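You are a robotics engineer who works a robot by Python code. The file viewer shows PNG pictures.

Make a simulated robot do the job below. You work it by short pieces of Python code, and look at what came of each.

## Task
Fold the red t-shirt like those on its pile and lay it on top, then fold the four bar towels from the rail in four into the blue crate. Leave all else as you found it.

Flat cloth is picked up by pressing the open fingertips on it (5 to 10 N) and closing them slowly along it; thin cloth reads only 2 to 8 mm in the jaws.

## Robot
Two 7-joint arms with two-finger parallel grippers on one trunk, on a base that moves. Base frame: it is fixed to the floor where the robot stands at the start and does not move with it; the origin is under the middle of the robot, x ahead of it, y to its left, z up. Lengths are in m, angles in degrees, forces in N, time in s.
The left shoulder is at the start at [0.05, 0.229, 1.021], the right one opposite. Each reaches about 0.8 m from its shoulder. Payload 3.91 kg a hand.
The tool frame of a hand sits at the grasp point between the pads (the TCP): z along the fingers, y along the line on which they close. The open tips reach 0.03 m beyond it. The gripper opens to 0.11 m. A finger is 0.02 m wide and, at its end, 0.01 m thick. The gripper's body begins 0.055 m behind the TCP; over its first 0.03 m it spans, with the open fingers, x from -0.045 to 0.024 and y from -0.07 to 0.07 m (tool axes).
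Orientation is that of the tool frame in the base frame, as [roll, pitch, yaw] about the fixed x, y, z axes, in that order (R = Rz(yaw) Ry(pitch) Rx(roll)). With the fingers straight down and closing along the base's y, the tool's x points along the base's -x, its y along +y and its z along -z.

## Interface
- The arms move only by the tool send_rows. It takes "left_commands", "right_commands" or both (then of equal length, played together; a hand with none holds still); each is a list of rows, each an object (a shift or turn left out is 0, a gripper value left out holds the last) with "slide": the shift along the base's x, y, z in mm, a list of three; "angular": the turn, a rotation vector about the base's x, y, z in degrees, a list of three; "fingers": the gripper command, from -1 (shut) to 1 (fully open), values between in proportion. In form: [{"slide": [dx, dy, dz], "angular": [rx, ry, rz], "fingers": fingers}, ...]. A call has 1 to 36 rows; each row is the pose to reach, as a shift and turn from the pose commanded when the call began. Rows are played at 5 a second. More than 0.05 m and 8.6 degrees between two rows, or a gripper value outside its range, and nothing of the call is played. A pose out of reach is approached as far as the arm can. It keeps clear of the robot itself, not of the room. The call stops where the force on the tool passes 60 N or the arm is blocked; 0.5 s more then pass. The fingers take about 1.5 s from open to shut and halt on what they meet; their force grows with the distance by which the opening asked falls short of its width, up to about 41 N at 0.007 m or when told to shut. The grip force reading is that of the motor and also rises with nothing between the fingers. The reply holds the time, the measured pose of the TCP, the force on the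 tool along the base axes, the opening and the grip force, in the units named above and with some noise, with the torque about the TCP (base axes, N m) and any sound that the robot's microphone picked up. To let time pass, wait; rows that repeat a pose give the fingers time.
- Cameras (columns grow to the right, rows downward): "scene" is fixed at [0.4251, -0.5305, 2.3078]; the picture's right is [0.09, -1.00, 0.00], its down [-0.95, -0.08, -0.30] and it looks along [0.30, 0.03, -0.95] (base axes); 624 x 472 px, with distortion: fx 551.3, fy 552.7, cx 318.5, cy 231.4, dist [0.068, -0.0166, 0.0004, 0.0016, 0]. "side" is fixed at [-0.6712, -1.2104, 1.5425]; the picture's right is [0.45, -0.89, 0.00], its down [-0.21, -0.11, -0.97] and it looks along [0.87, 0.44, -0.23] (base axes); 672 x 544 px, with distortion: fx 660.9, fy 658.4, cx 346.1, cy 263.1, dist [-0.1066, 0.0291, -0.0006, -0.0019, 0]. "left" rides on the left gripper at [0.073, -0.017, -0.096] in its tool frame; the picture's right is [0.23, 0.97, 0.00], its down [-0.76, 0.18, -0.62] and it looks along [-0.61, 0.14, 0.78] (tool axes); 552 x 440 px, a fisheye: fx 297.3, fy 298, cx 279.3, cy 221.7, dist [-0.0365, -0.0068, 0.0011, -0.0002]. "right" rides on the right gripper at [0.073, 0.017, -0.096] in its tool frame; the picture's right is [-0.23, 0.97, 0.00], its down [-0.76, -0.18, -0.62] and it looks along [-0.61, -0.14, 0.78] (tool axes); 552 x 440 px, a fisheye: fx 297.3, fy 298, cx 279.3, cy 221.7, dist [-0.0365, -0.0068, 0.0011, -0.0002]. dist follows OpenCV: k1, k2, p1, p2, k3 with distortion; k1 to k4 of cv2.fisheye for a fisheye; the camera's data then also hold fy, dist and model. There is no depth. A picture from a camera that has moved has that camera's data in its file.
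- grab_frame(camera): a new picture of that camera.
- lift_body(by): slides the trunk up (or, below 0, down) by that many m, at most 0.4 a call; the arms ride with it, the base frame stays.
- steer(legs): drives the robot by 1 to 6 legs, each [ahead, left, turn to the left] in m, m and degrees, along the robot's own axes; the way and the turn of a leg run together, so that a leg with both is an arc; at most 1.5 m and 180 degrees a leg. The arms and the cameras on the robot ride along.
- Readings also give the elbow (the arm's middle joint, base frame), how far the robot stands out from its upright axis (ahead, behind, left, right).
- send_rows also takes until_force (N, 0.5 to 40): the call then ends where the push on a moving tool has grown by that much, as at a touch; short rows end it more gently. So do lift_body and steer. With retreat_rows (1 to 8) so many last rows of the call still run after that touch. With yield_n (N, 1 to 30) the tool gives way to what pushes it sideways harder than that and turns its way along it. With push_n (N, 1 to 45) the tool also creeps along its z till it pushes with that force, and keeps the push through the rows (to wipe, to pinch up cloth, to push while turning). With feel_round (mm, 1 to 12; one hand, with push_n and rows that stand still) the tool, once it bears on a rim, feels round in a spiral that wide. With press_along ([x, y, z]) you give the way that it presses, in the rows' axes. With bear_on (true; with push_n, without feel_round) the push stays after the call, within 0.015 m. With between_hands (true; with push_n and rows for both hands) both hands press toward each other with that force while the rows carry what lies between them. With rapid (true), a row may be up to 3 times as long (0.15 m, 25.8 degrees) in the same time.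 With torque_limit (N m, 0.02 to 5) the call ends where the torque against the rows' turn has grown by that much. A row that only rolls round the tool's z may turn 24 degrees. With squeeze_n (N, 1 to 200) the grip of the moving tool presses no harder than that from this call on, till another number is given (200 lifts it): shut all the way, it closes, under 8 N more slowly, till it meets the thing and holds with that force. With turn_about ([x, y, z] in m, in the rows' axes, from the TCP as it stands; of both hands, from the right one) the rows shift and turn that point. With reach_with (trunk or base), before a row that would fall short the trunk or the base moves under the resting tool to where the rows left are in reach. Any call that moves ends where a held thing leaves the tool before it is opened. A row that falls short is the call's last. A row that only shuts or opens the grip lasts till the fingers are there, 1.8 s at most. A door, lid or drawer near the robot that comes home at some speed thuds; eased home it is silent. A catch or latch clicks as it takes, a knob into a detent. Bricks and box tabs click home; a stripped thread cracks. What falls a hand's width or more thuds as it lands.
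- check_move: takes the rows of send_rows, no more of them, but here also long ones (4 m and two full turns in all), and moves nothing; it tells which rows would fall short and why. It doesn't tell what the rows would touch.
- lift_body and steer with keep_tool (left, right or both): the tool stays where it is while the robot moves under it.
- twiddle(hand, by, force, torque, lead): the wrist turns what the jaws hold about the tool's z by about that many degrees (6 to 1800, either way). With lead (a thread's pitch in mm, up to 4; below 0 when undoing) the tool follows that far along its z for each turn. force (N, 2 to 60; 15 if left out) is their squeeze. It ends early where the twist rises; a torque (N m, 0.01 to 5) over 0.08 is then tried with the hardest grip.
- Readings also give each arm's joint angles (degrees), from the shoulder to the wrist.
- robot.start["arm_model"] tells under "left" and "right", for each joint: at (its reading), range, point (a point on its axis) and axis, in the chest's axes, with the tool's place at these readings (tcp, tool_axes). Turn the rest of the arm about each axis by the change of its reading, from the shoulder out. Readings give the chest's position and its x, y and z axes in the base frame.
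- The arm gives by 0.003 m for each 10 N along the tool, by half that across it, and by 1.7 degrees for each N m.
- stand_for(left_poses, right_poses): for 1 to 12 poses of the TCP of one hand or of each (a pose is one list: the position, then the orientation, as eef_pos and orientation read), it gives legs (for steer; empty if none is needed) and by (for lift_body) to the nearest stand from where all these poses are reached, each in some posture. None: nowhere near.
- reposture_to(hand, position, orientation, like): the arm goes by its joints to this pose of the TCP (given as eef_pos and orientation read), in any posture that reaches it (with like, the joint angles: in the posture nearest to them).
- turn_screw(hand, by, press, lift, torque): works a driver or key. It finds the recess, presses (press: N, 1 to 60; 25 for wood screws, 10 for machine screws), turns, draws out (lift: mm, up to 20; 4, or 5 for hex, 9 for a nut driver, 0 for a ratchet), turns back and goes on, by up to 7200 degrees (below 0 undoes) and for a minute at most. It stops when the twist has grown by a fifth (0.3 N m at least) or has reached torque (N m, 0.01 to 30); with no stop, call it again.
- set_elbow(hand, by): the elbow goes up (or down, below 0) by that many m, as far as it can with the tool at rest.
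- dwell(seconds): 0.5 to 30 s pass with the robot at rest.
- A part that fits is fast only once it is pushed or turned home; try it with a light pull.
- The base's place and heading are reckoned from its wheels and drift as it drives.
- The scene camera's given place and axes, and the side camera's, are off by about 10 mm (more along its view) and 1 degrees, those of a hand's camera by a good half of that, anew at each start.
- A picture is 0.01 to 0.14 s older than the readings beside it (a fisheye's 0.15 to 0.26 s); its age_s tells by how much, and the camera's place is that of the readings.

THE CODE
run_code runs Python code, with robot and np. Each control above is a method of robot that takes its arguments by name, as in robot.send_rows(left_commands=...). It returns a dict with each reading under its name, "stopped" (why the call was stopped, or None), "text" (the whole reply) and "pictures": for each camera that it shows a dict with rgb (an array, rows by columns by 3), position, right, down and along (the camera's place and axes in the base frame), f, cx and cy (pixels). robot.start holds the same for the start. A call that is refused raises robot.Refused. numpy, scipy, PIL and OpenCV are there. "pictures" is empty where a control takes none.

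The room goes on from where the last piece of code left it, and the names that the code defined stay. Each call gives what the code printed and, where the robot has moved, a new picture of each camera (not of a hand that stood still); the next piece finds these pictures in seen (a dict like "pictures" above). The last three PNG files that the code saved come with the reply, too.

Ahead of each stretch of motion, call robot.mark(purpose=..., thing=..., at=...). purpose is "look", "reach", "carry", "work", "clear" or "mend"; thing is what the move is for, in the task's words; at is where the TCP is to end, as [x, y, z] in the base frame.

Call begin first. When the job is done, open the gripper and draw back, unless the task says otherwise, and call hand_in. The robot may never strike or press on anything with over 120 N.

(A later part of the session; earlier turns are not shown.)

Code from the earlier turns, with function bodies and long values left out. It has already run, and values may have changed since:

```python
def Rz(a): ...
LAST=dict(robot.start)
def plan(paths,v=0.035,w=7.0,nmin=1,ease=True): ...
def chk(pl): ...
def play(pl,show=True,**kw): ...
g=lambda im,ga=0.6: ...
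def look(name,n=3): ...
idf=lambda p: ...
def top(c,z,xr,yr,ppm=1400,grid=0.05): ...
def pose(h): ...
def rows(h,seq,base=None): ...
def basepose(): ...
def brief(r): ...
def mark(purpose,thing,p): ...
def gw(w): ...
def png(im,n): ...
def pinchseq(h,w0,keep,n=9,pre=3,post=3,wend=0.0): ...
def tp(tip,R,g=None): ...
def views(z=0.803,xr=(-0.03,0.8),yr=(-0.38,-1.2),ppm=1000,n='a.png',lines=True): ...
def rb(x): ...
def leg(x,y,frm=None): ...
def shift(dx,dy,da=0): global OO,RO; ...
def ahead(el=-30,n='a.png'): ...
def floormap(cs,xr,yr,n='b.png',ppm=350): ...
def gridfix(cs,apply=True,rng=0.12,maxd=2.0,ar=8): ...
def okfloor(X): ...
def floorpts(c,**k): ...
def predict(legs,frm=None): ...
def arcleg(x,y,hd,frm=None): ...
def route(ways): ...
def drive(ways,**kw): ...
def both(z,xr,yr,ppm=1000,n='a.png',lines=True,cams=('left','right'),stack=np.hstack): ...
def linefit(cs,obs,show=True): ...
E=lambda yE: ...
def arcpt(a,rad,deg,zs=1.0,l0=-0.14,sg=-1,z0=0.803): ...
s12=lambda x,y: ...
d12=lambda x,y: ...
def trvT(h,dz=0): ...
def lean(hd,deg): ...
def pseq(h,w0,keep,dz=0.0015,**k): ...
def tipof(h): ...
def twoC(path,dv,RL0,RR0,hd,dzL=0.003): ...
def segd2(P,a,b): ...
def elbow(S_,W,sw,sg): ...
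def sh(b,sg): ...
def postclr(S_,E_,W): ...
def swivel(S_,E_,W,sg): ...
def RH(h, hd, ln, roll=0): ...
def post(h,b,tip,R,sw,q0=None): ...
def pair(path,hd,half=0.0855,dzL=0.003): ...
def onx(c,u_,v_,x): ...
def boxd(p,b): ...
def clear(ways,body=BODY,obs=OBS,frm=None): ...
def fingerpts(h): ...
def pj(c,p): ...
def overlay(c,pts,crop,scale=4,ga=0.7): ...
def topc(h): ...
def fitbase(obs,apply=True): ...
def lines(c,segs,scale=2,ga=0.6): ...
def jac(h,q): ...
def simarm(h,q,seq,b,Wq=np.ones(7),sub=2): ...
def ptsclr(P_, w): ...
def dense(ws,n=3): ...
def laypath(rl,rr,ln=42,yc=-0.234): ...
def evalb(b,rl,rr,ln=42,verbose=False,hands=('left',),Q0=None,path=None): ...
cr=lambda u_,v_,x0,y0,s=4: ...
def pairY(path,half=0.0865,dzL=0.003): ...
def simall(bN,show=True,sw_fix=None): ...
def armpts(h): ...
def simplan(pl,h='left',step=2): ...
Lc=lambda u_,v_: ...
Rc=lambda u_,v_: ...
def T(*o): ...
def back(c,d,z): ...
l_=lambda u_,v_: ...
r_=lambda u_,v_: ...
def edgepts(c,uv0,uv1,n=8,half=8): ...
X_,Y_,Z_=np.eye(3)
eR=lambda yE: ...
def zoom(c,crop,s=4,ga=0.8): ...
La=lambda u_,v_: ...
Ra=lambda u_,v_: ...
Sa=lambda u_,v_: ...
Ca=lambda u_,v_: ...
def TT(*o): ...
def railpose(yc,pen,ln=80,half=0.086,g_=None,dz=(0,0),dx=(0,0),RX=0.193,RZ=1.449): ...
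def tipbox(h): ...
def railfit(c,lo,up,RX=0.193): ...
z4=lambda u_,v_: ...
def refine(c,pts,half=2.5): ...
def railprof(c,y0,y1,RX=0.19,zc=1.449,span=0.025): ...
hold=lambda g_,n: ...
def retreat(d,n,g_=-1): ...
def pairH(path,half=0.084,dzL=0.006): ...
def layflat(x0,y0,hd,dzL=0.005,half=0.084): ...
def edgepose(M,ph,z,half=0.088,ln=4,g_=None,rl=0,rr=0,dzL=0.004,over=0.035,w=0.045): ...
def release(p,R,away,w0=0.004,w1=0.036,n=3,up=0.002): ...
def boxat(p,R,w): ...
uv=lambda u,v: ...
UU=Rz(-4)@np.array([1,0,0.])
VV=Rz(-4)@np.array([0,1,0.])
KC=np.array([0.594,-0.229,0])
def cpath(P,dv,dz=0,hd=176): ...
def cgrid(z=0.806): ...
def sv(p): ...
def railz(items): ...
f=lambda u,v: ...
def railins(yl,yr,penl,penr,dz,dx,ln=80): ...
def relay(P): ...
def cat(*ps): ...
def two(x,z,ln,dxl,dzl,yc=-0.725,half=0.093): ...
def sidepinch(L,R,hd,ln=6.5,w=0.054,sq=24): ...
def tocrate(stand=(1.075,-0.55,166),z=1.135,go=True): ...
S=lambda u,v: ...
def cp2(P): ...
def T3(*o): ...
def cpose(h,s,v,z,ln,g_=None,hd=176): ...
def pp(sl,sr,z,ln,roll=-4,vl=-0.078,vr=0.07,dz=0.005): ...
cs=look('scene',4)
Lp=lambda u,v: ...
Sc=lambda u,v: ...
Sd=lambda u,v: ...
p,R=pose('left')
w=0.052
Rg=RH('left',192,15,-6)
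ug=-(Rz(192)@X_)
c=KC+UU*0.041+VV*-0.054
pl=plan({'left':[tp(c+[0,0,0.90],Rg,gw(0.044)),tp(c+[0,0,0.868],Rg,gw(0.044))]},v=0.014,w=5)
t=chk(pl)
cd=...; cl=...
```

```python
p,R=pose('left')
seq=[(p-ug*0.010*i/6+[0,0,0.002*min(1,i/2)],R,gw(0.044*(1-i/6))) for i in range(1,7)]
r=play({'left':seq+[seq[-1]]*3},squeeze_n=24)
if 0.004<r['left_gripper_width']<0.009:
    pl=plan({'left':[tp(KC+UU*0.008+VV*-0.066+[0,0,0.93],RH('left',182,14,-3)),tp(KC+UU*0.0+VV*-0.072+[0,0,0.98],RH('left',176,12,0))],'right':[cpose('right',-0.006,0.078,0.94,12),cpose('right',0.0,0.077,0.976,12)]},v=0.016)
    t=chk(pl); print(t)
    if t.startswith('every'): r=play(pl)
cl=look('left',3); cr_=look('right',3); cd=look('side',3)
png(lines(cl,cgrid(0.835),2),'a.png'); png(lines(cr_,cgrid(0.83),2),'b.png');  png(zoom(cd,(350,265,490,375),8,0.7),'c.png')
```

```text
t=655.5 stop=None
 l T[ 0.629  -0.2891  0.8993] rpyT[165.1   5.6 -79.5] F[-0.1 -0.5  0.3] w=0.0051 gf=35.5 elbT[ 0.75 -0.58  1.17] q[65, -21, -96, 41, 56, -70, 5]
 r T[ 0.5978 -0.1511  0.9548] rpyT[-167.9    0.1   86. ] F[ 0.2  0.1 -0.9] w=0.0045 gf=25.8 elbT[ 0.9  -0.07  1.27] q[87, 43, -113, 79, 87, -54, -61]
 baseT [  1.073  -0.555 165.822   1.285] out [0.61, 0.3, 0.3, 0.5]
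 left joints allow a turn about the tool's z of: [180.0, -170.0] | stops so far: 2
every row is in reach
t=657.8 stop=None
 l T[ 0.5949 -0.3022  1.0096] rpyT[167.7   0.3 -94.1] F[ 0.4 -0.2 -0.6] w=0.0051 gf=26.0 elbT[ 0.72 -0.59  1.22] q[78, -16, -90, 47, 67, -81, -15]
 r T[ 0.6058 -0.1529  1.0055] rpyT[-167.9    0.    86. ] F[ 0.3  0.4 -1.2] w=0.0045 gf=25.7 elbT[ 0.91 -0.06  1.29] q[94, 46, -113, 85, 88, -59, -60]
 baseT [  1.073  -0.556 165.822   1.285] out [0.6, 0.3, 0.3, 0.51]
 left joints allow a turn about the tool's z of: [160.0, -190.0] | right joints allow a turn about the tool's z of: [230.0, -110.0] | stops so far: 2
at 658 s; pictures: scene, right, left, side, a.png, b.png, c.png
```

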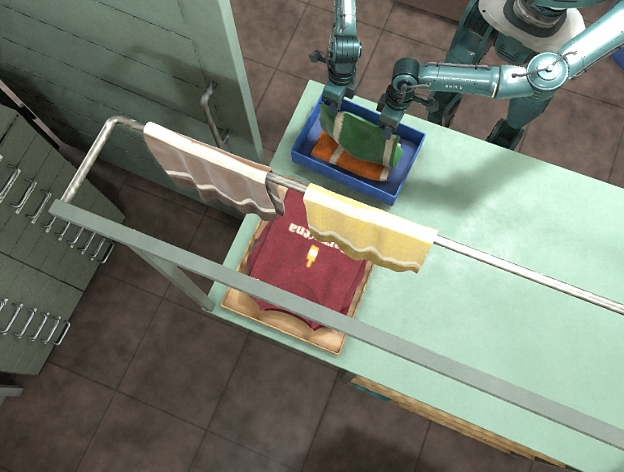

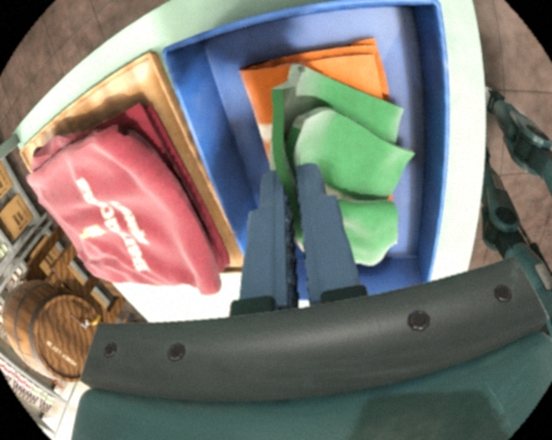

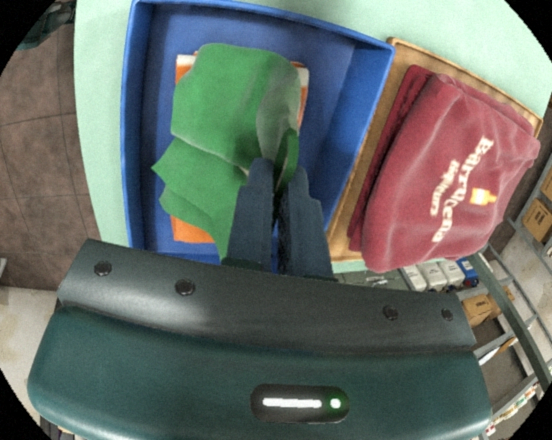

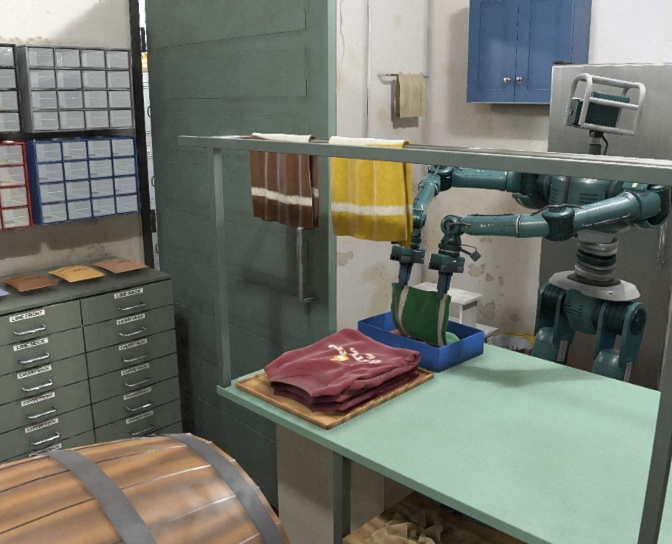

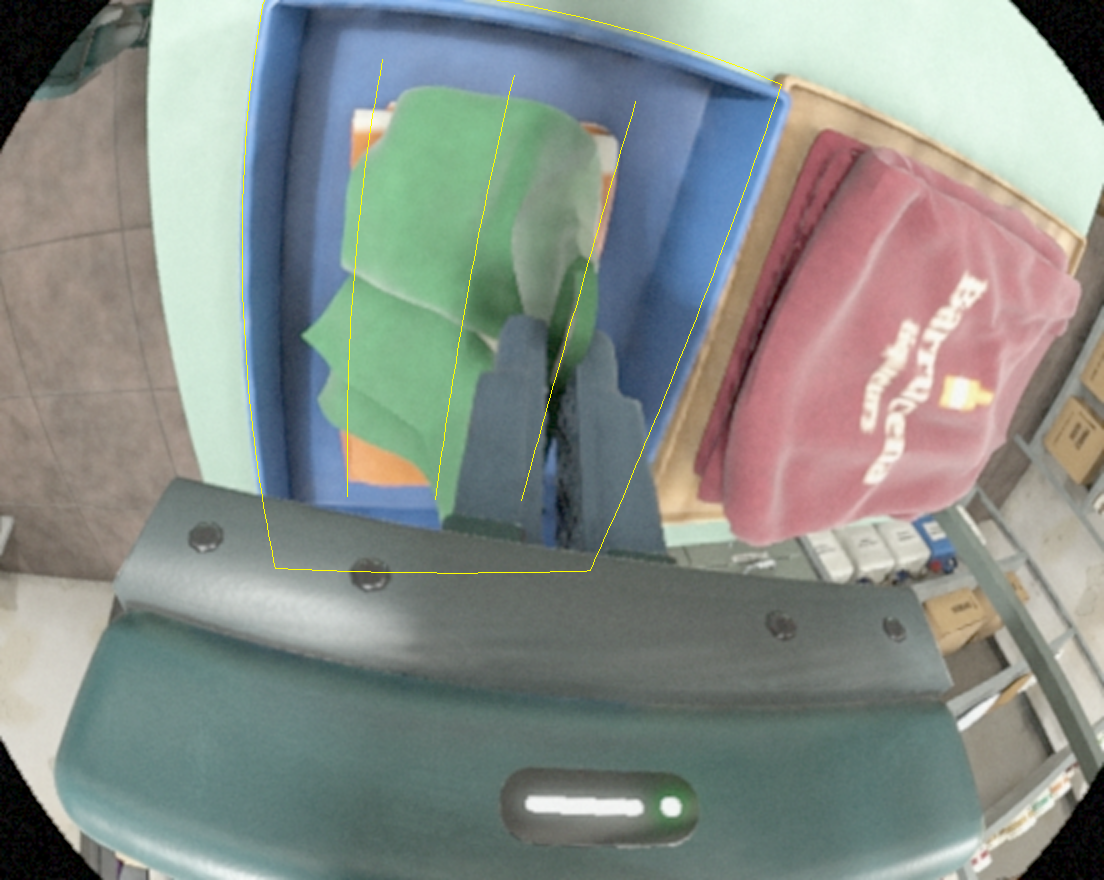

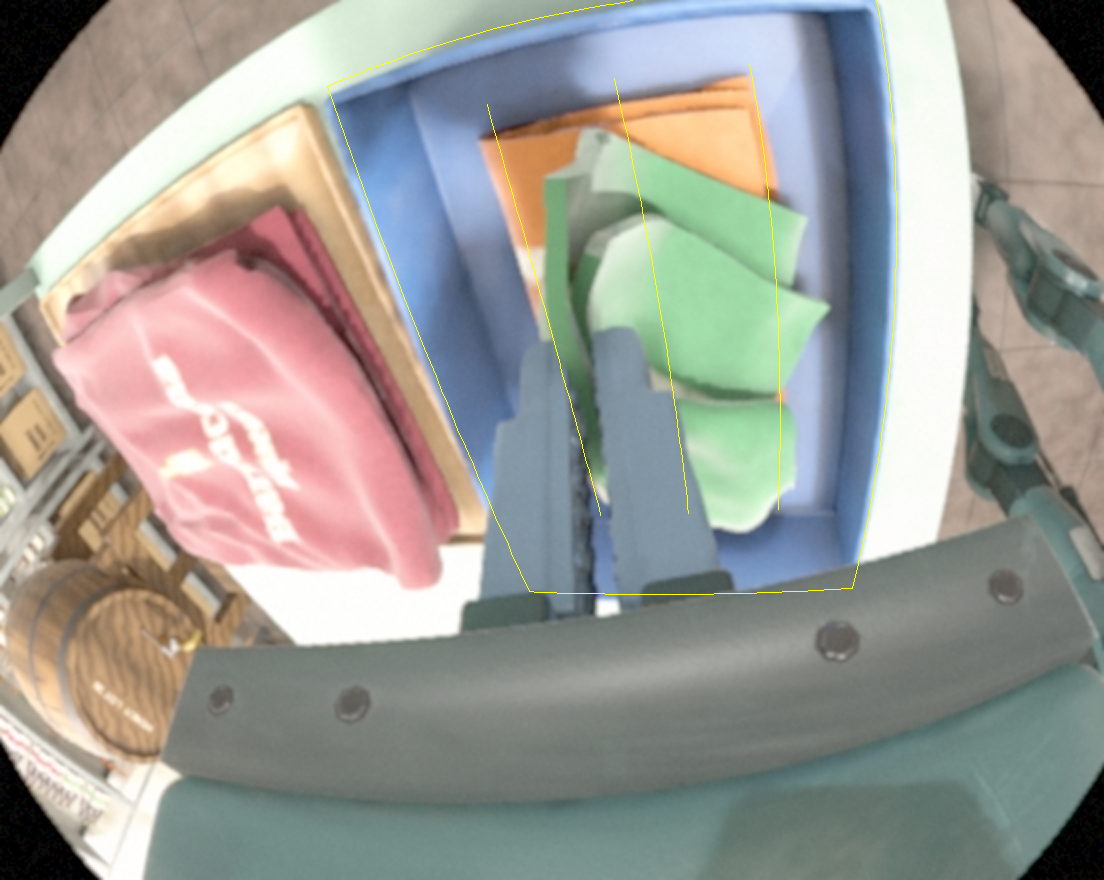

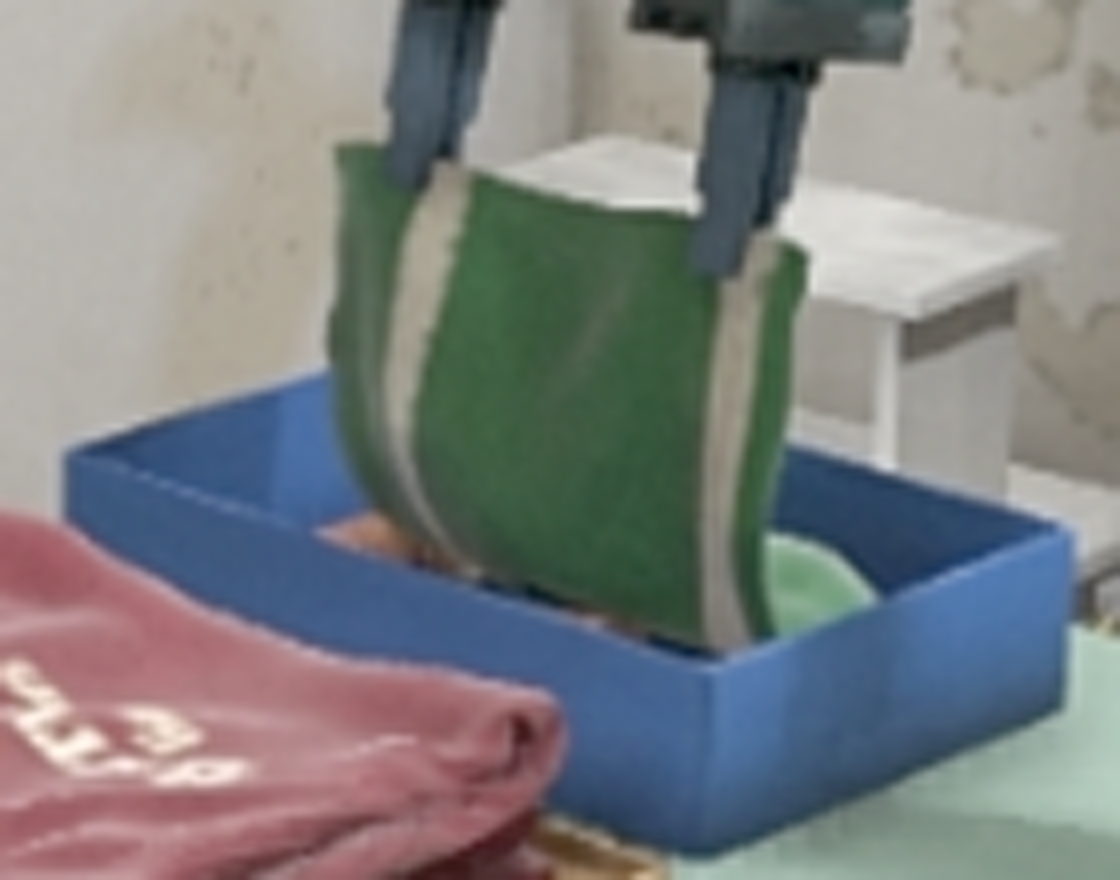

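```python
pl=plan({'left':[tp(KC+UU*0.02+VV*-0.074+[0,0,1.04],RH('left',176,8,0)),tp(KC+UU*0.04+VV*-0.075+[0,0,1.094],RH('left',176,5,0))],'right':[cpose('right',0.02,0.077,1.036,8),cpose('right',0.04,0.076,1.09,5)]},v=0.025)
t=chk(pl); print(t)
if t.startswith('every'): r=play(pl)
cl=look('left',3); cr_=look('right',3); cd=look('side',3); cs=look('scene',3)
png(np.hstack([zoom(cl,(130,0,400,280),3,.7),zoom(cr_,(180,0,450,280),3,.7)]),'a.png'); png(zoom(cs,(290,40,440,190),6,.6),'b.png');  png(zoom(cd,(350,235,490,375),7,0.7),'c.png')
```

```text
every row is in reach
t=659.4 stop=None
 l T[ 0.6315 -0.3057  1.1233] rpyT[175.2  -0.2 -93.9] F[ 0.3 -0.3 -0.5] w=0.0051 gf=25.5 elbT[ 0.71 -0.6   1.28] q[88, -14, -81, 54, 78, -96, -12]
 r T[ 0.6419 -0.1566  1.1197] rpyT[-175.     0.1   86.1] F[ 0.2  0.8 -1.2] w=0.0045 gf=25.3 elbT[ 0.94 -0.05  1.34] q[107, 50, -110, 92, 98, -79, -61]
 baseT [  1.073  -0.555 165.822   1.284] out [0.57, 0.3, 0.3, 0.53]
 left joints allow a turn about the tool's z of: [160.0, -190.0] | right joints allow a turn about the tool's z of: [230.0, -110.0] | stops so far: 2
at 664 s; pictures: scene, right, left, side, a.png, b.png, c.png
```

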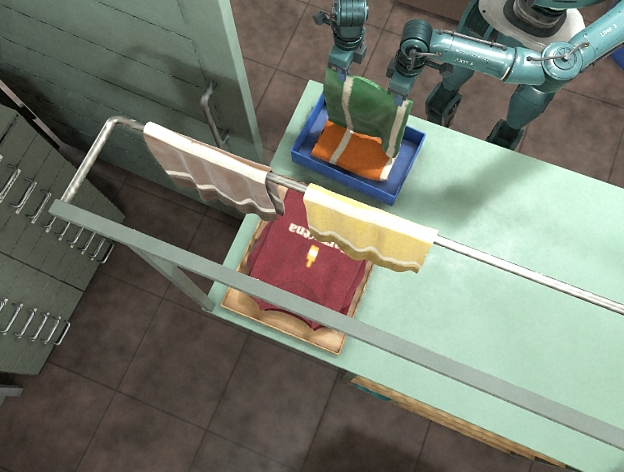

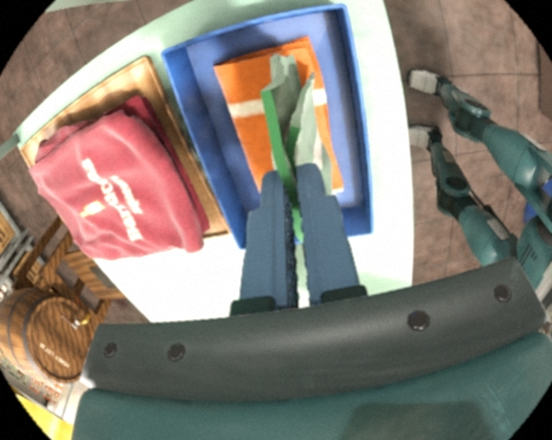

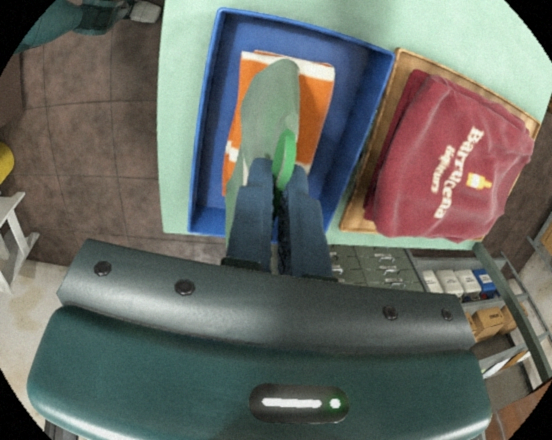

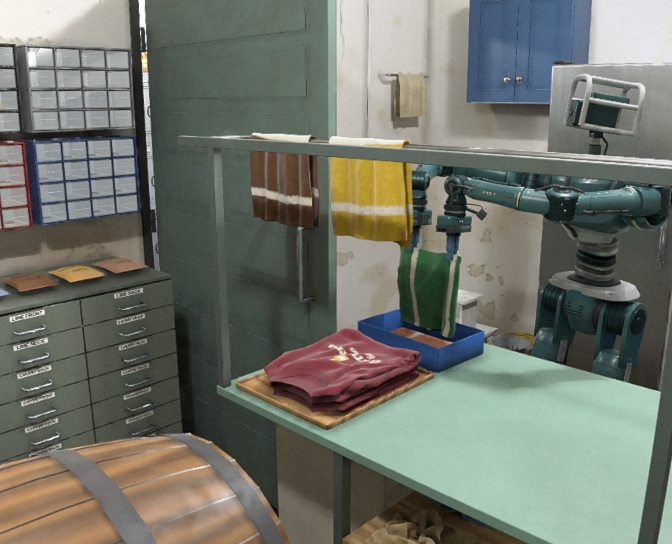

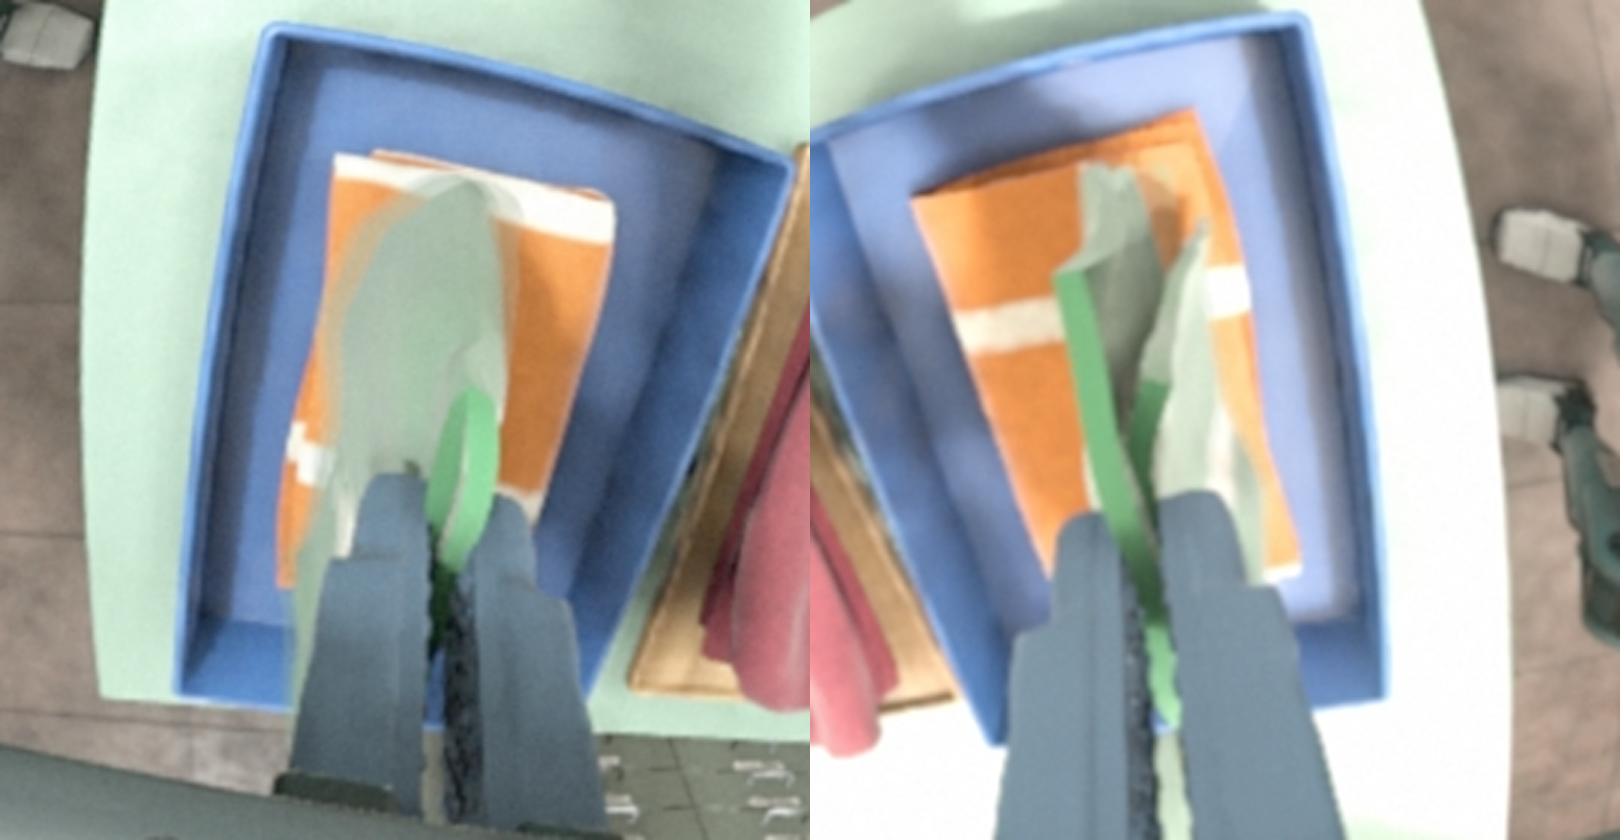

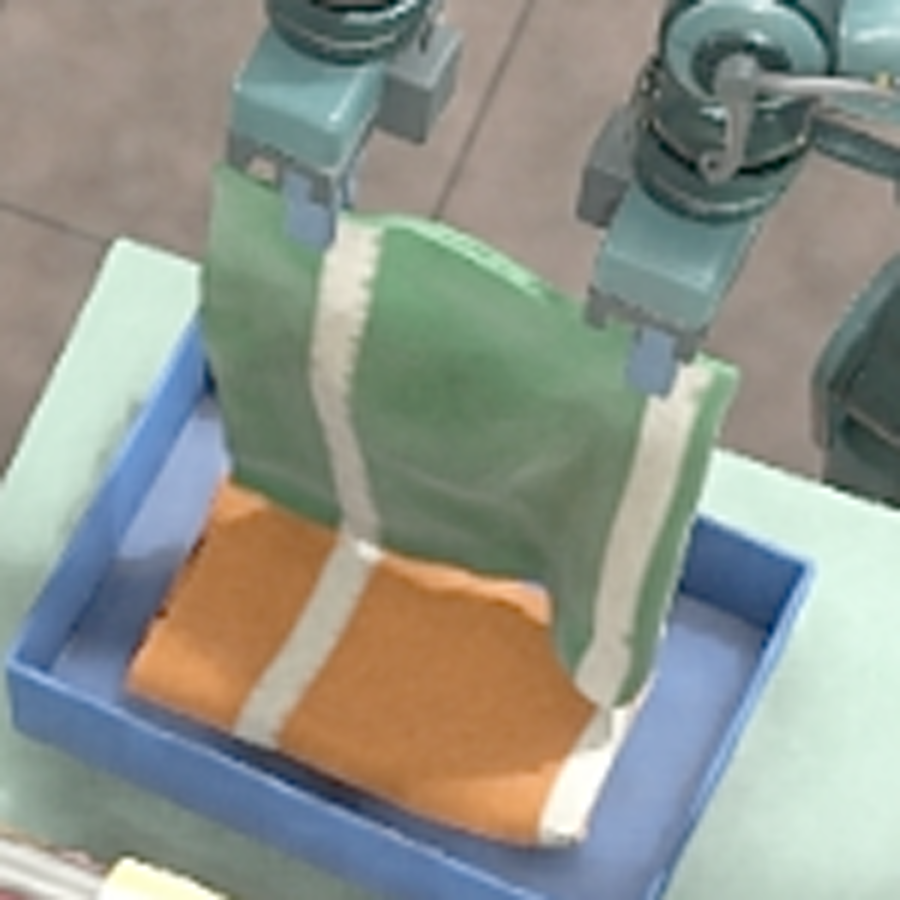

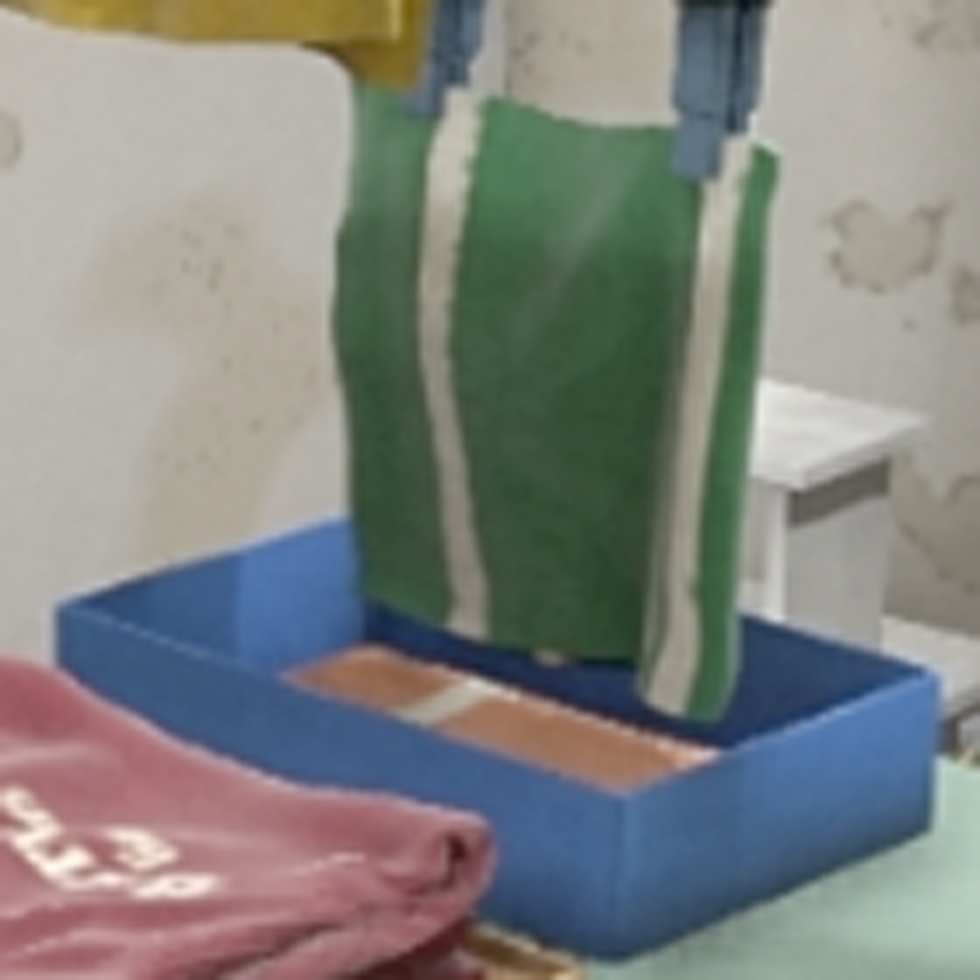

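```python
P=[(0.058,-0.001,1.075,1,183),(0.061,-0.001,1.051,0,187),(0.028,-0.001,1.037,4,182),(-0.012,-0.001,0.998,12,177),(-0.05,-0.001,0.951,21,176)]
pl=plan(pairH(cp2(P),0.077,0.004),v=0.018,w=4); t=chk(pl); print(len(pl['left']),t)
mark('work','green bar towel: fold into the blue crate',pl['left'][-1][0])
if t.startswith('every'): r=play(pl)
cl=look('left'); cr_=look('right'); cs=look('scene')
png(lines(cl,cgrid(0.838),2),'a.png'); png(lines(cr_,cgrid(0.833),2),'b.png')
```

```text
14 every row is in reach
t=667.7 stop=None
 l T[ 0.5497 -0.3039  0.9832] rpyT[159.4  -0.1 -94.3] F[ 0.4  0.8 -0.5] w=0.0051 gf=25.3 elbT[ 0.73 -0.58  1.22] q[76, -19, -94, 38, 62, -73, -18]
 r T[ 0.5596 -0.1506  0.9793] rpyT[-159.6   -0.3   86. ] F[ 0.7 -0.8 -1.4] w=0.0045 gf=25.7 elbT[ 0.89 -0.08  1.27] q[89, 42, -113, 78, 83, -49, -59]
 baseT [  1.073  -0.555 165.822   1.285] out [0.63, 0.3, 0.3, 0.49]
 left joints allow a turn about the tool's z of: [150.0, -200.0] | right joints allow a turn about the tool's z of: [230.0, -110.0] | stops so far: 2
at 668 s; pictures: scene, right, left, side, a.png, b.png
```

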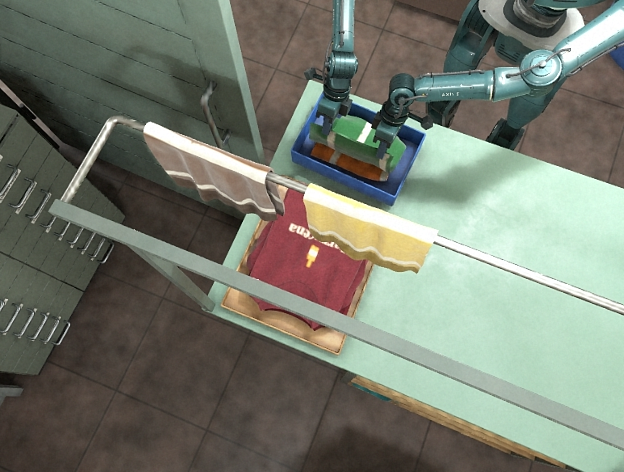

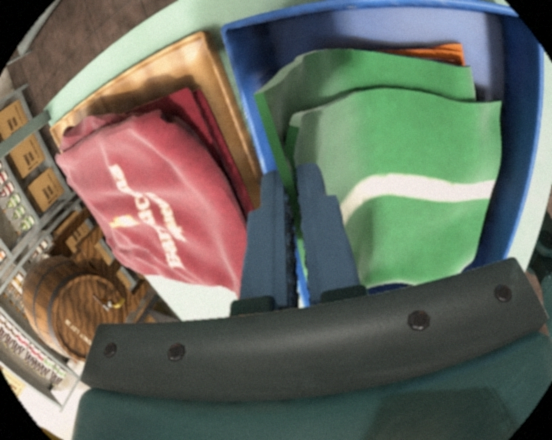

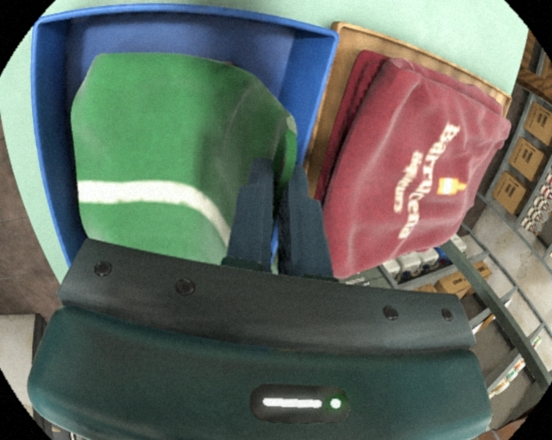

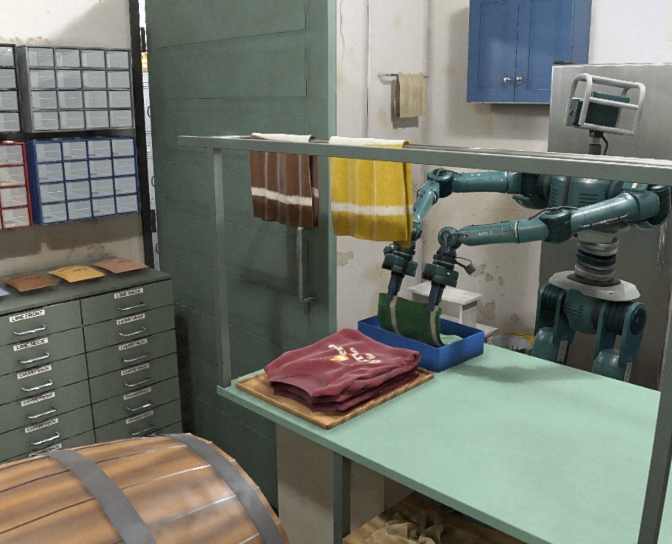

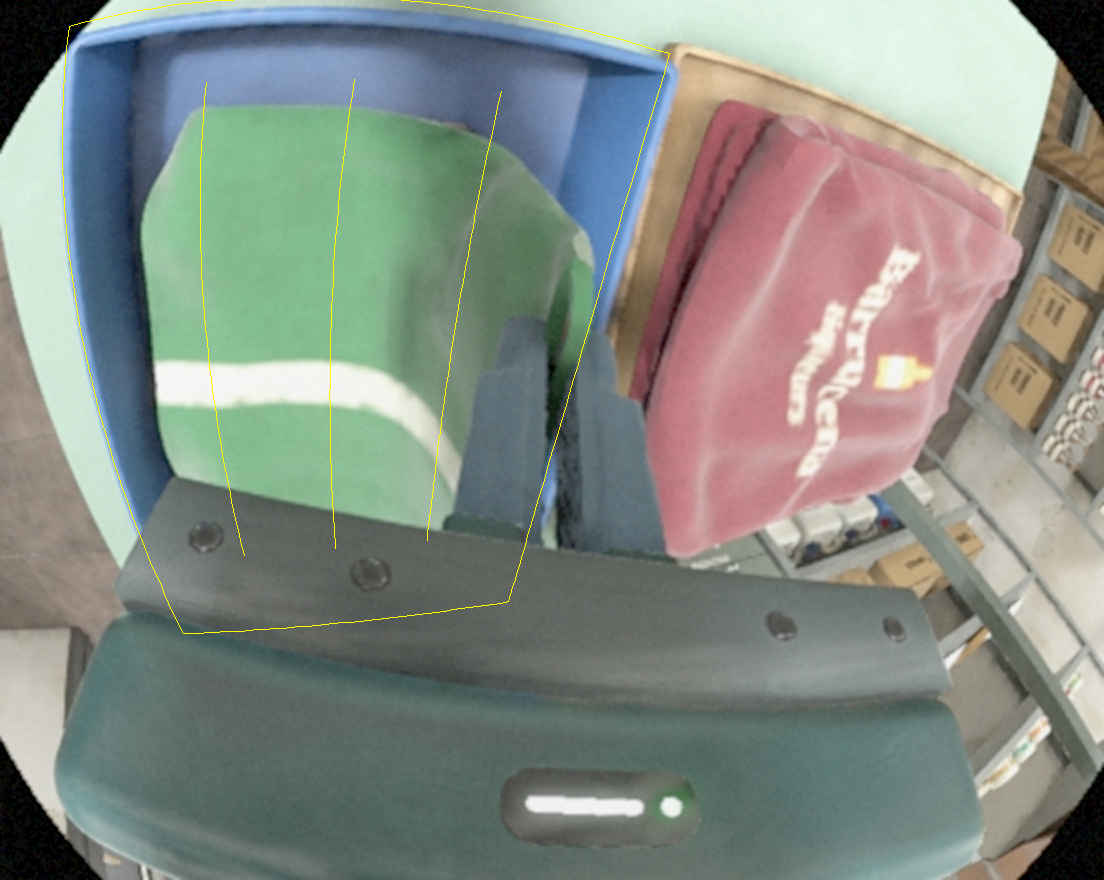

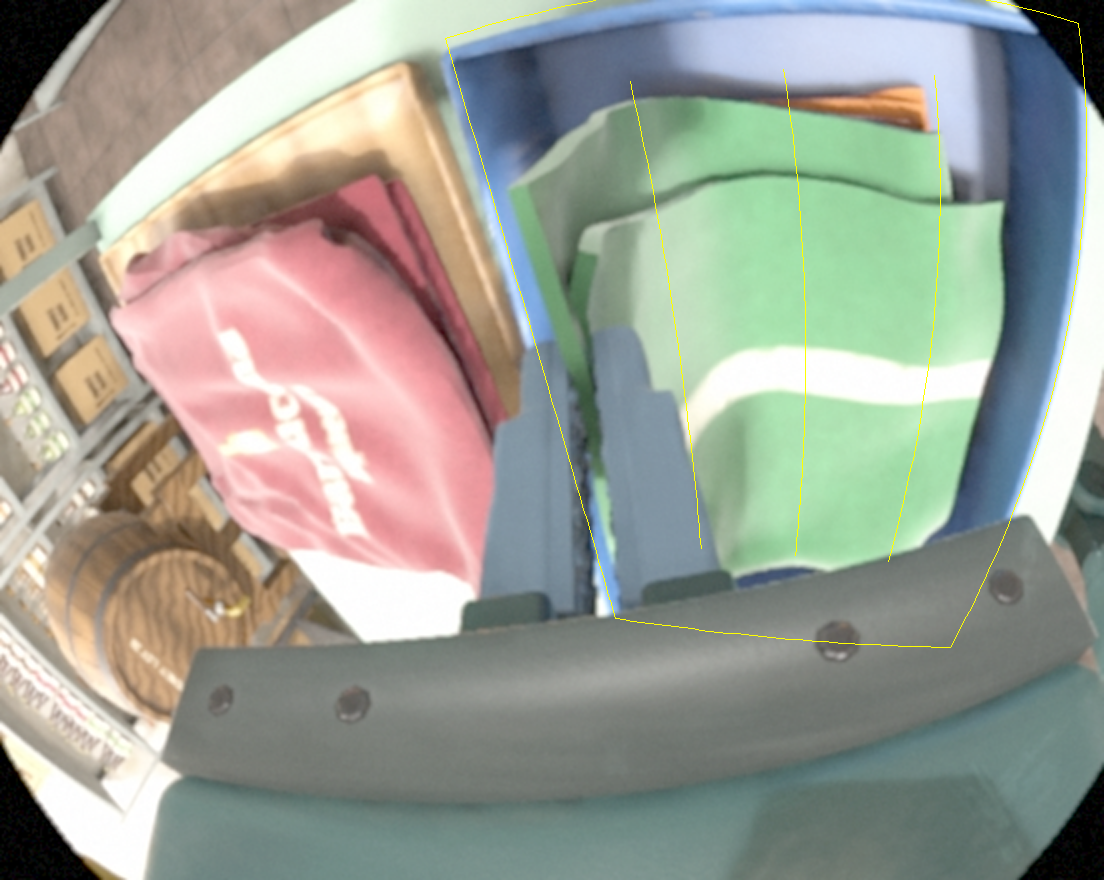

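```python
import inspect
print(brief(LAST) if True else '')
```

```text
t=667.7 stop=None
 l T[ 0.5497 -0.3039  0.9832] rpyT[159.4  -0.1 -94.3] F[ 0.4  0.8 -0.5] w=0.0051 gf=25.3 elbT[ 0.73 -0.58  1.22] q[76, -19, -94, 38, 62, -73, -18]
 r T[ 0.5596 -0.1506  0.9793] rpyT[-159.6   -0.3   86. ] F[ 0.7 -0.8 -1.4] w=0.0045 gf=25.7 elbT[ 0.89 -0.08  1.27] q[89, 42, -113, 78, 83, -49, -59]
 baseT [  1.073  -0.555 165.822   1.285] out [0.63, 0.3, 0.3, 0.49]
 left joints allow a turn about the tool's z of: [150.0, -200.0] | right joints allow a turn about the tool's z of: [230.0, -110.0] | stops so far: 2
None
at 668 s; pictures: none, as the robot has not moved
```

```python
P=[(-0.025,-0.001,0.915,20,176),(0.02,-0.001,0.882,16,176),(0.052,-0.001,0.862,11,176)]
paths=pairH(cp2(P),0.077,0.004)
pl=plan(paths,v=0.018)
print(len(pl['left']),chk(pl))
cl=look('left');cr_=look('right');cs=look('scene')
png(np.hstack([g(cl['rgb'],0.8),g(cr_['rgb'],0.8)]),'a.png')
u=pj(cs,KC+[0,0,0.84]); print(u)
u=np.array(u).ravel().astype(int)
png(zoom(cs,(u[0]-90,u[1]-70,u[0]+90,u[1]+70),5),'b.png')
```

```text
9 every row is in reach
[357.6861 146.8184]
at 668 s; pictures: scene, side, a.png, b.png
```

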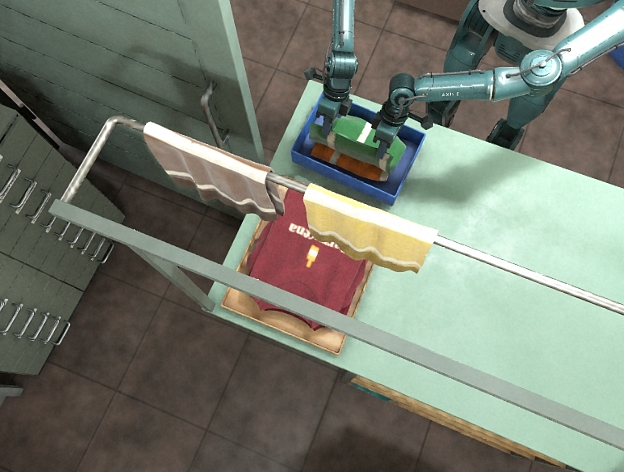

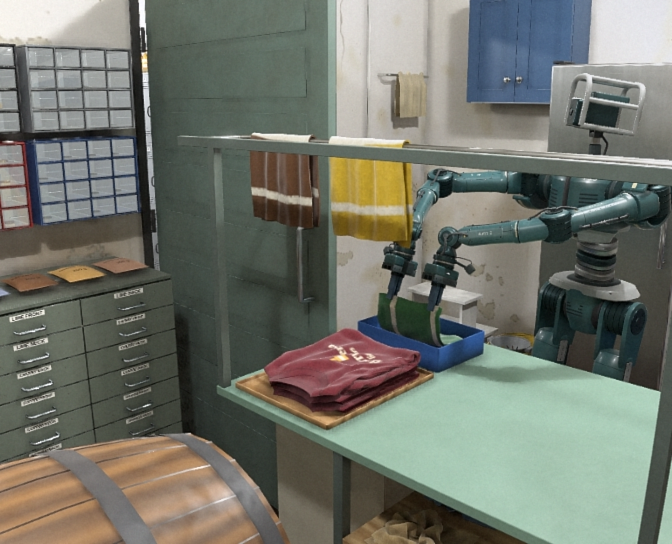

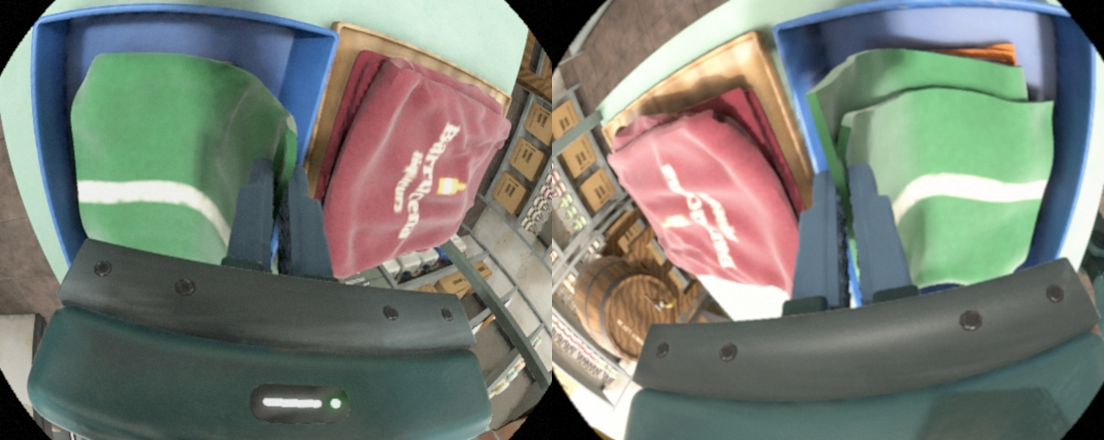

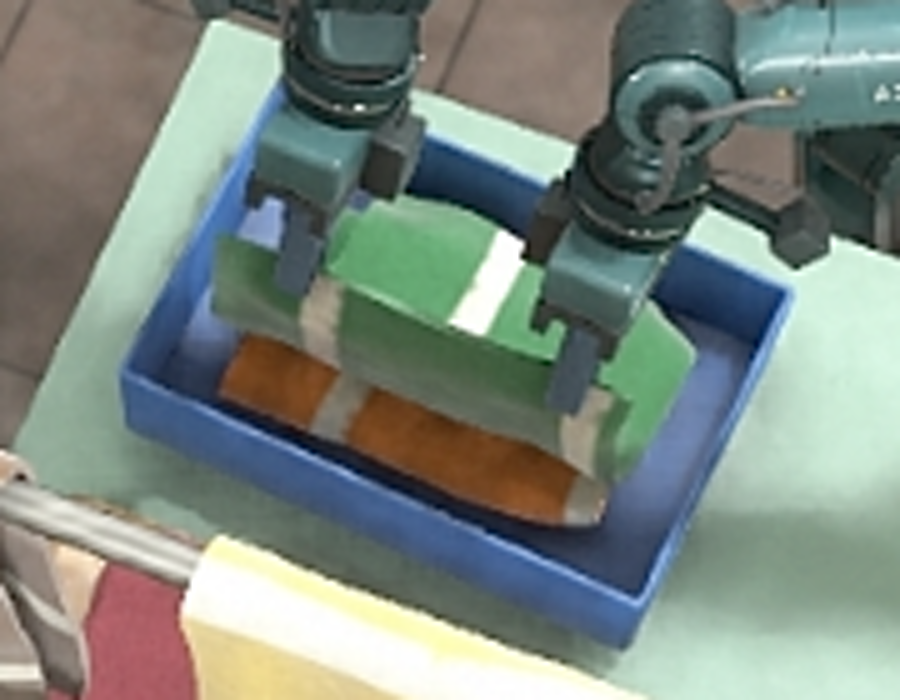

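```python
mark('work','green bar towel',KC+UU*0.052+[0,0,0.89])
r=play(pl)
cl=look('left');cr_=look('right');cs=look('scene')
png(np.hstack([g(cl['rgb'],0.8),g(cr_['rgb'],0.8)]),'a.png')
png(zoom(cs,(u[0]-90,u[1]-70,u[0]+90,u[1]+70),5),'b.png')
```

```text
t=670.0 stop=None
 l T[ 0.6461 -0.3109  0.8957] rpyT[168.6   0.1 -93.7] F[-0.2  1.1 -0.3] w=0.0051 gf=25.3 elbT[ 0.74 -0.6   1.17] q[66, -16, -98, 49, 61, -73, -7]
 r T[ 0.6578 -0.1559  0.8918] rpyT[-168.4    0.2   86.1] F[ 0.2 -1.  -0.5] w=0.0045 gf=25.4 elbT[ 0.92 -0.06  1.25] q[83, 48, -119, 88, 77, -46, -52]
 baseT [  1.073  -0.555 165.822   1.285] out [0.55, 0.3, 0.3, 0.52]
 left joints allow a turn about the tool's z of: [160.0, -190.0] | right joints allow a turn about the tool's z of: [230.0, -120.0] | stops so far: 2
at 670 s; pictures: scene, right, left, side, a.png, b.png
```

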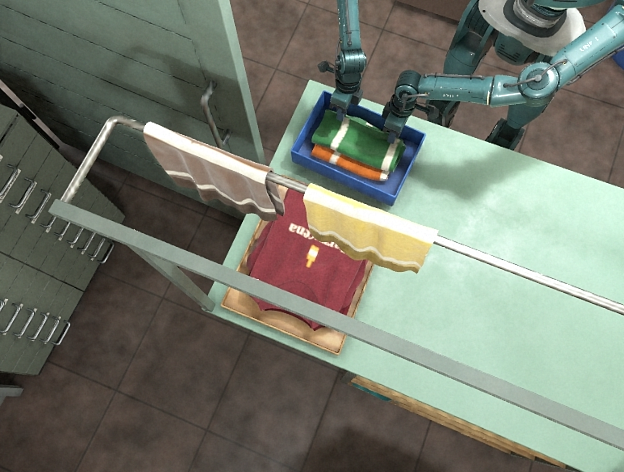

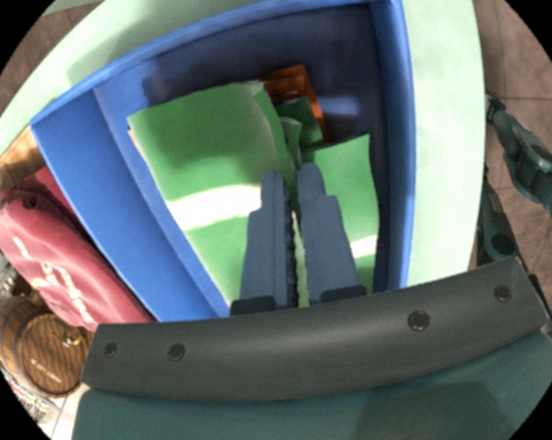

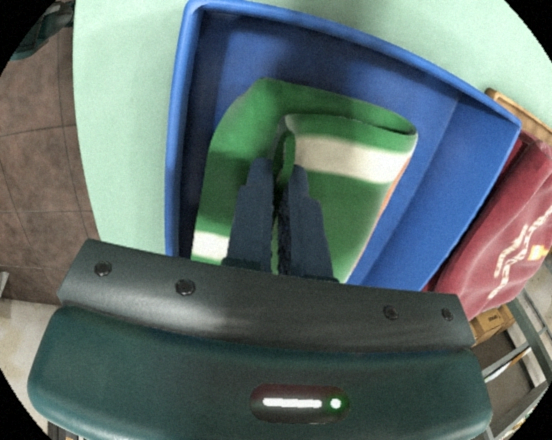

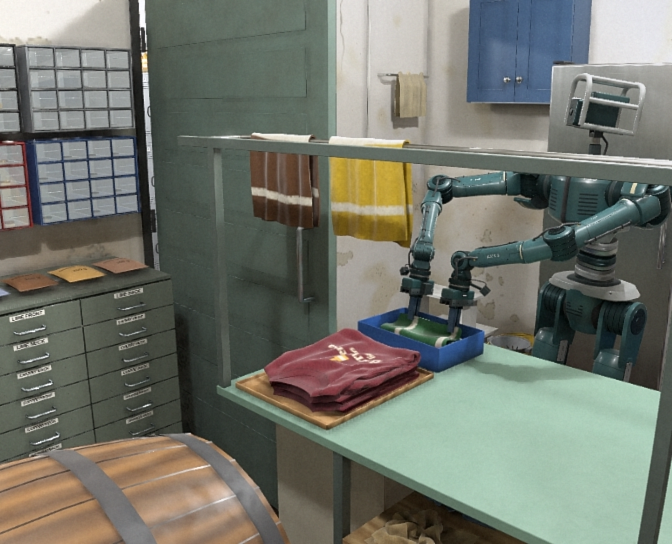

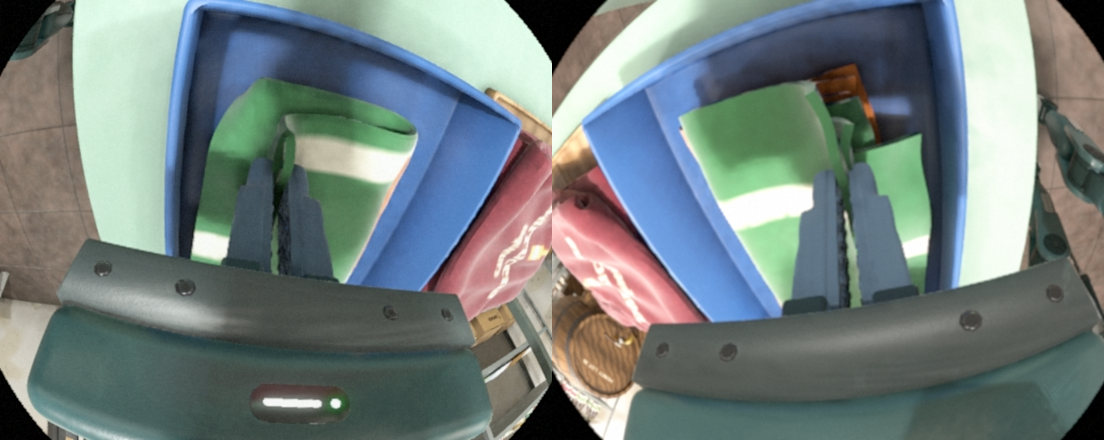

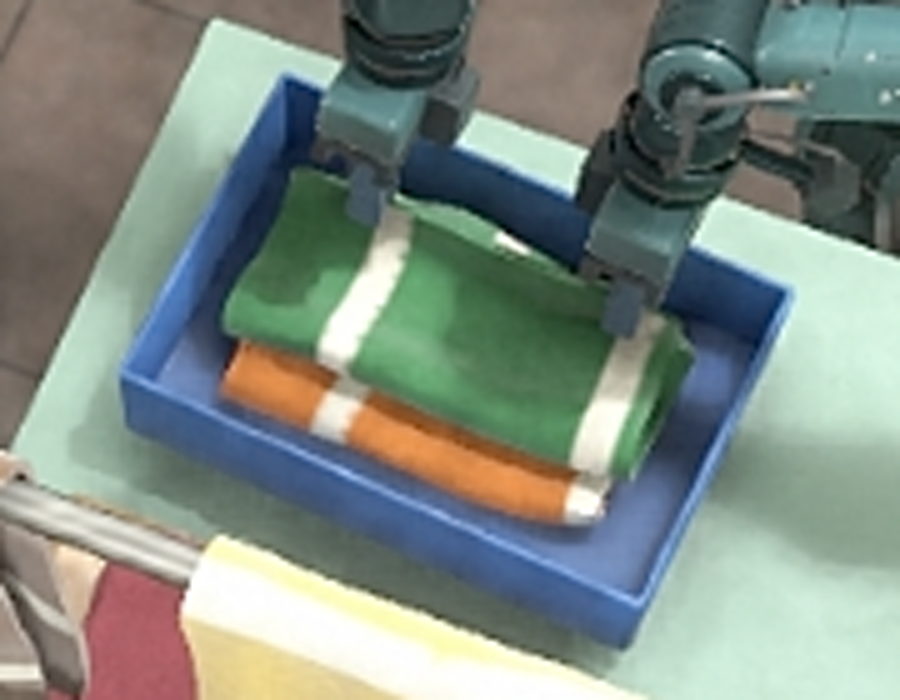

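```python
seq={}
for h in ['left','right']:
    p,R=pose(h)
    rel=release(p,R,UU,w0=0.005,w1=0.028,n=3,up=0.003)
    p1=rel[-1][0]
    seq[h]=rel+[(p1+UU*0.004+[0,0,0.004],R,gw(0.028)),(p1+UU*0.014+[0,0,0.009],R,gw(0.028)),(p1+UU*0.025+[0,0,0.02],R,gw(0.028)),(p1+UU*0.03+[0,0,0.045],R,gw(0.028)),(p1+UU*0.025+[0,0,0.075],R,gw(0.028)),(p1+UU*0.02+[0,0,0.09],R,gw(0.028))]
print(chk(seq))
mark('clear','green bar towel',KC+UU*0.085+[0,0,0.99])
r=play(seq,squeeze_n=200)
cl=look('left');cr_=look('right');cs=look('scene')
png(np.hstack([g(cl['rgb'],0.8),g(cr_['rgb'],0.8)]),'a.png')
png(zoom(cs,(u[0]-90,u[1]-70,u[0]+90,u[1]+70),5),'b.png')
```

```text
every row is in reach
t=672.8 stop=None
 l T[ 0.6773 -0.3133  0.9918] rpyT[168.6   0.  -93.8] F[ 0.2 -0.3  0. ] w=0.0279 gf=0.0 elbT[ 0.71 -0.61  1.21] q[75, -12, -92, 68, 65, -86, 2]
 r T[ 0.6882 -0.1589  0.9882] rpyT[-168.3    0.    85.7] F[ 0.3  0.2 -0.7] w=0.0282 gf=0.1 elbT[ 0.97 -0.03  1.29] q[95, 58, -117, 105, 78, -58, -50]
 baseT [  1.073  -0.555 165.822   1.285] out [0.52, 0.3, 0.3, 0.56]
 left joints allow a turn about the tool's z of: [170.0, -190.0] | right joints allow a turn about the tool's z of: [220.0, -120.0] | stops so far: 2
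at 673 s; pictures: scene, right, left, side, a.png, b.png
```

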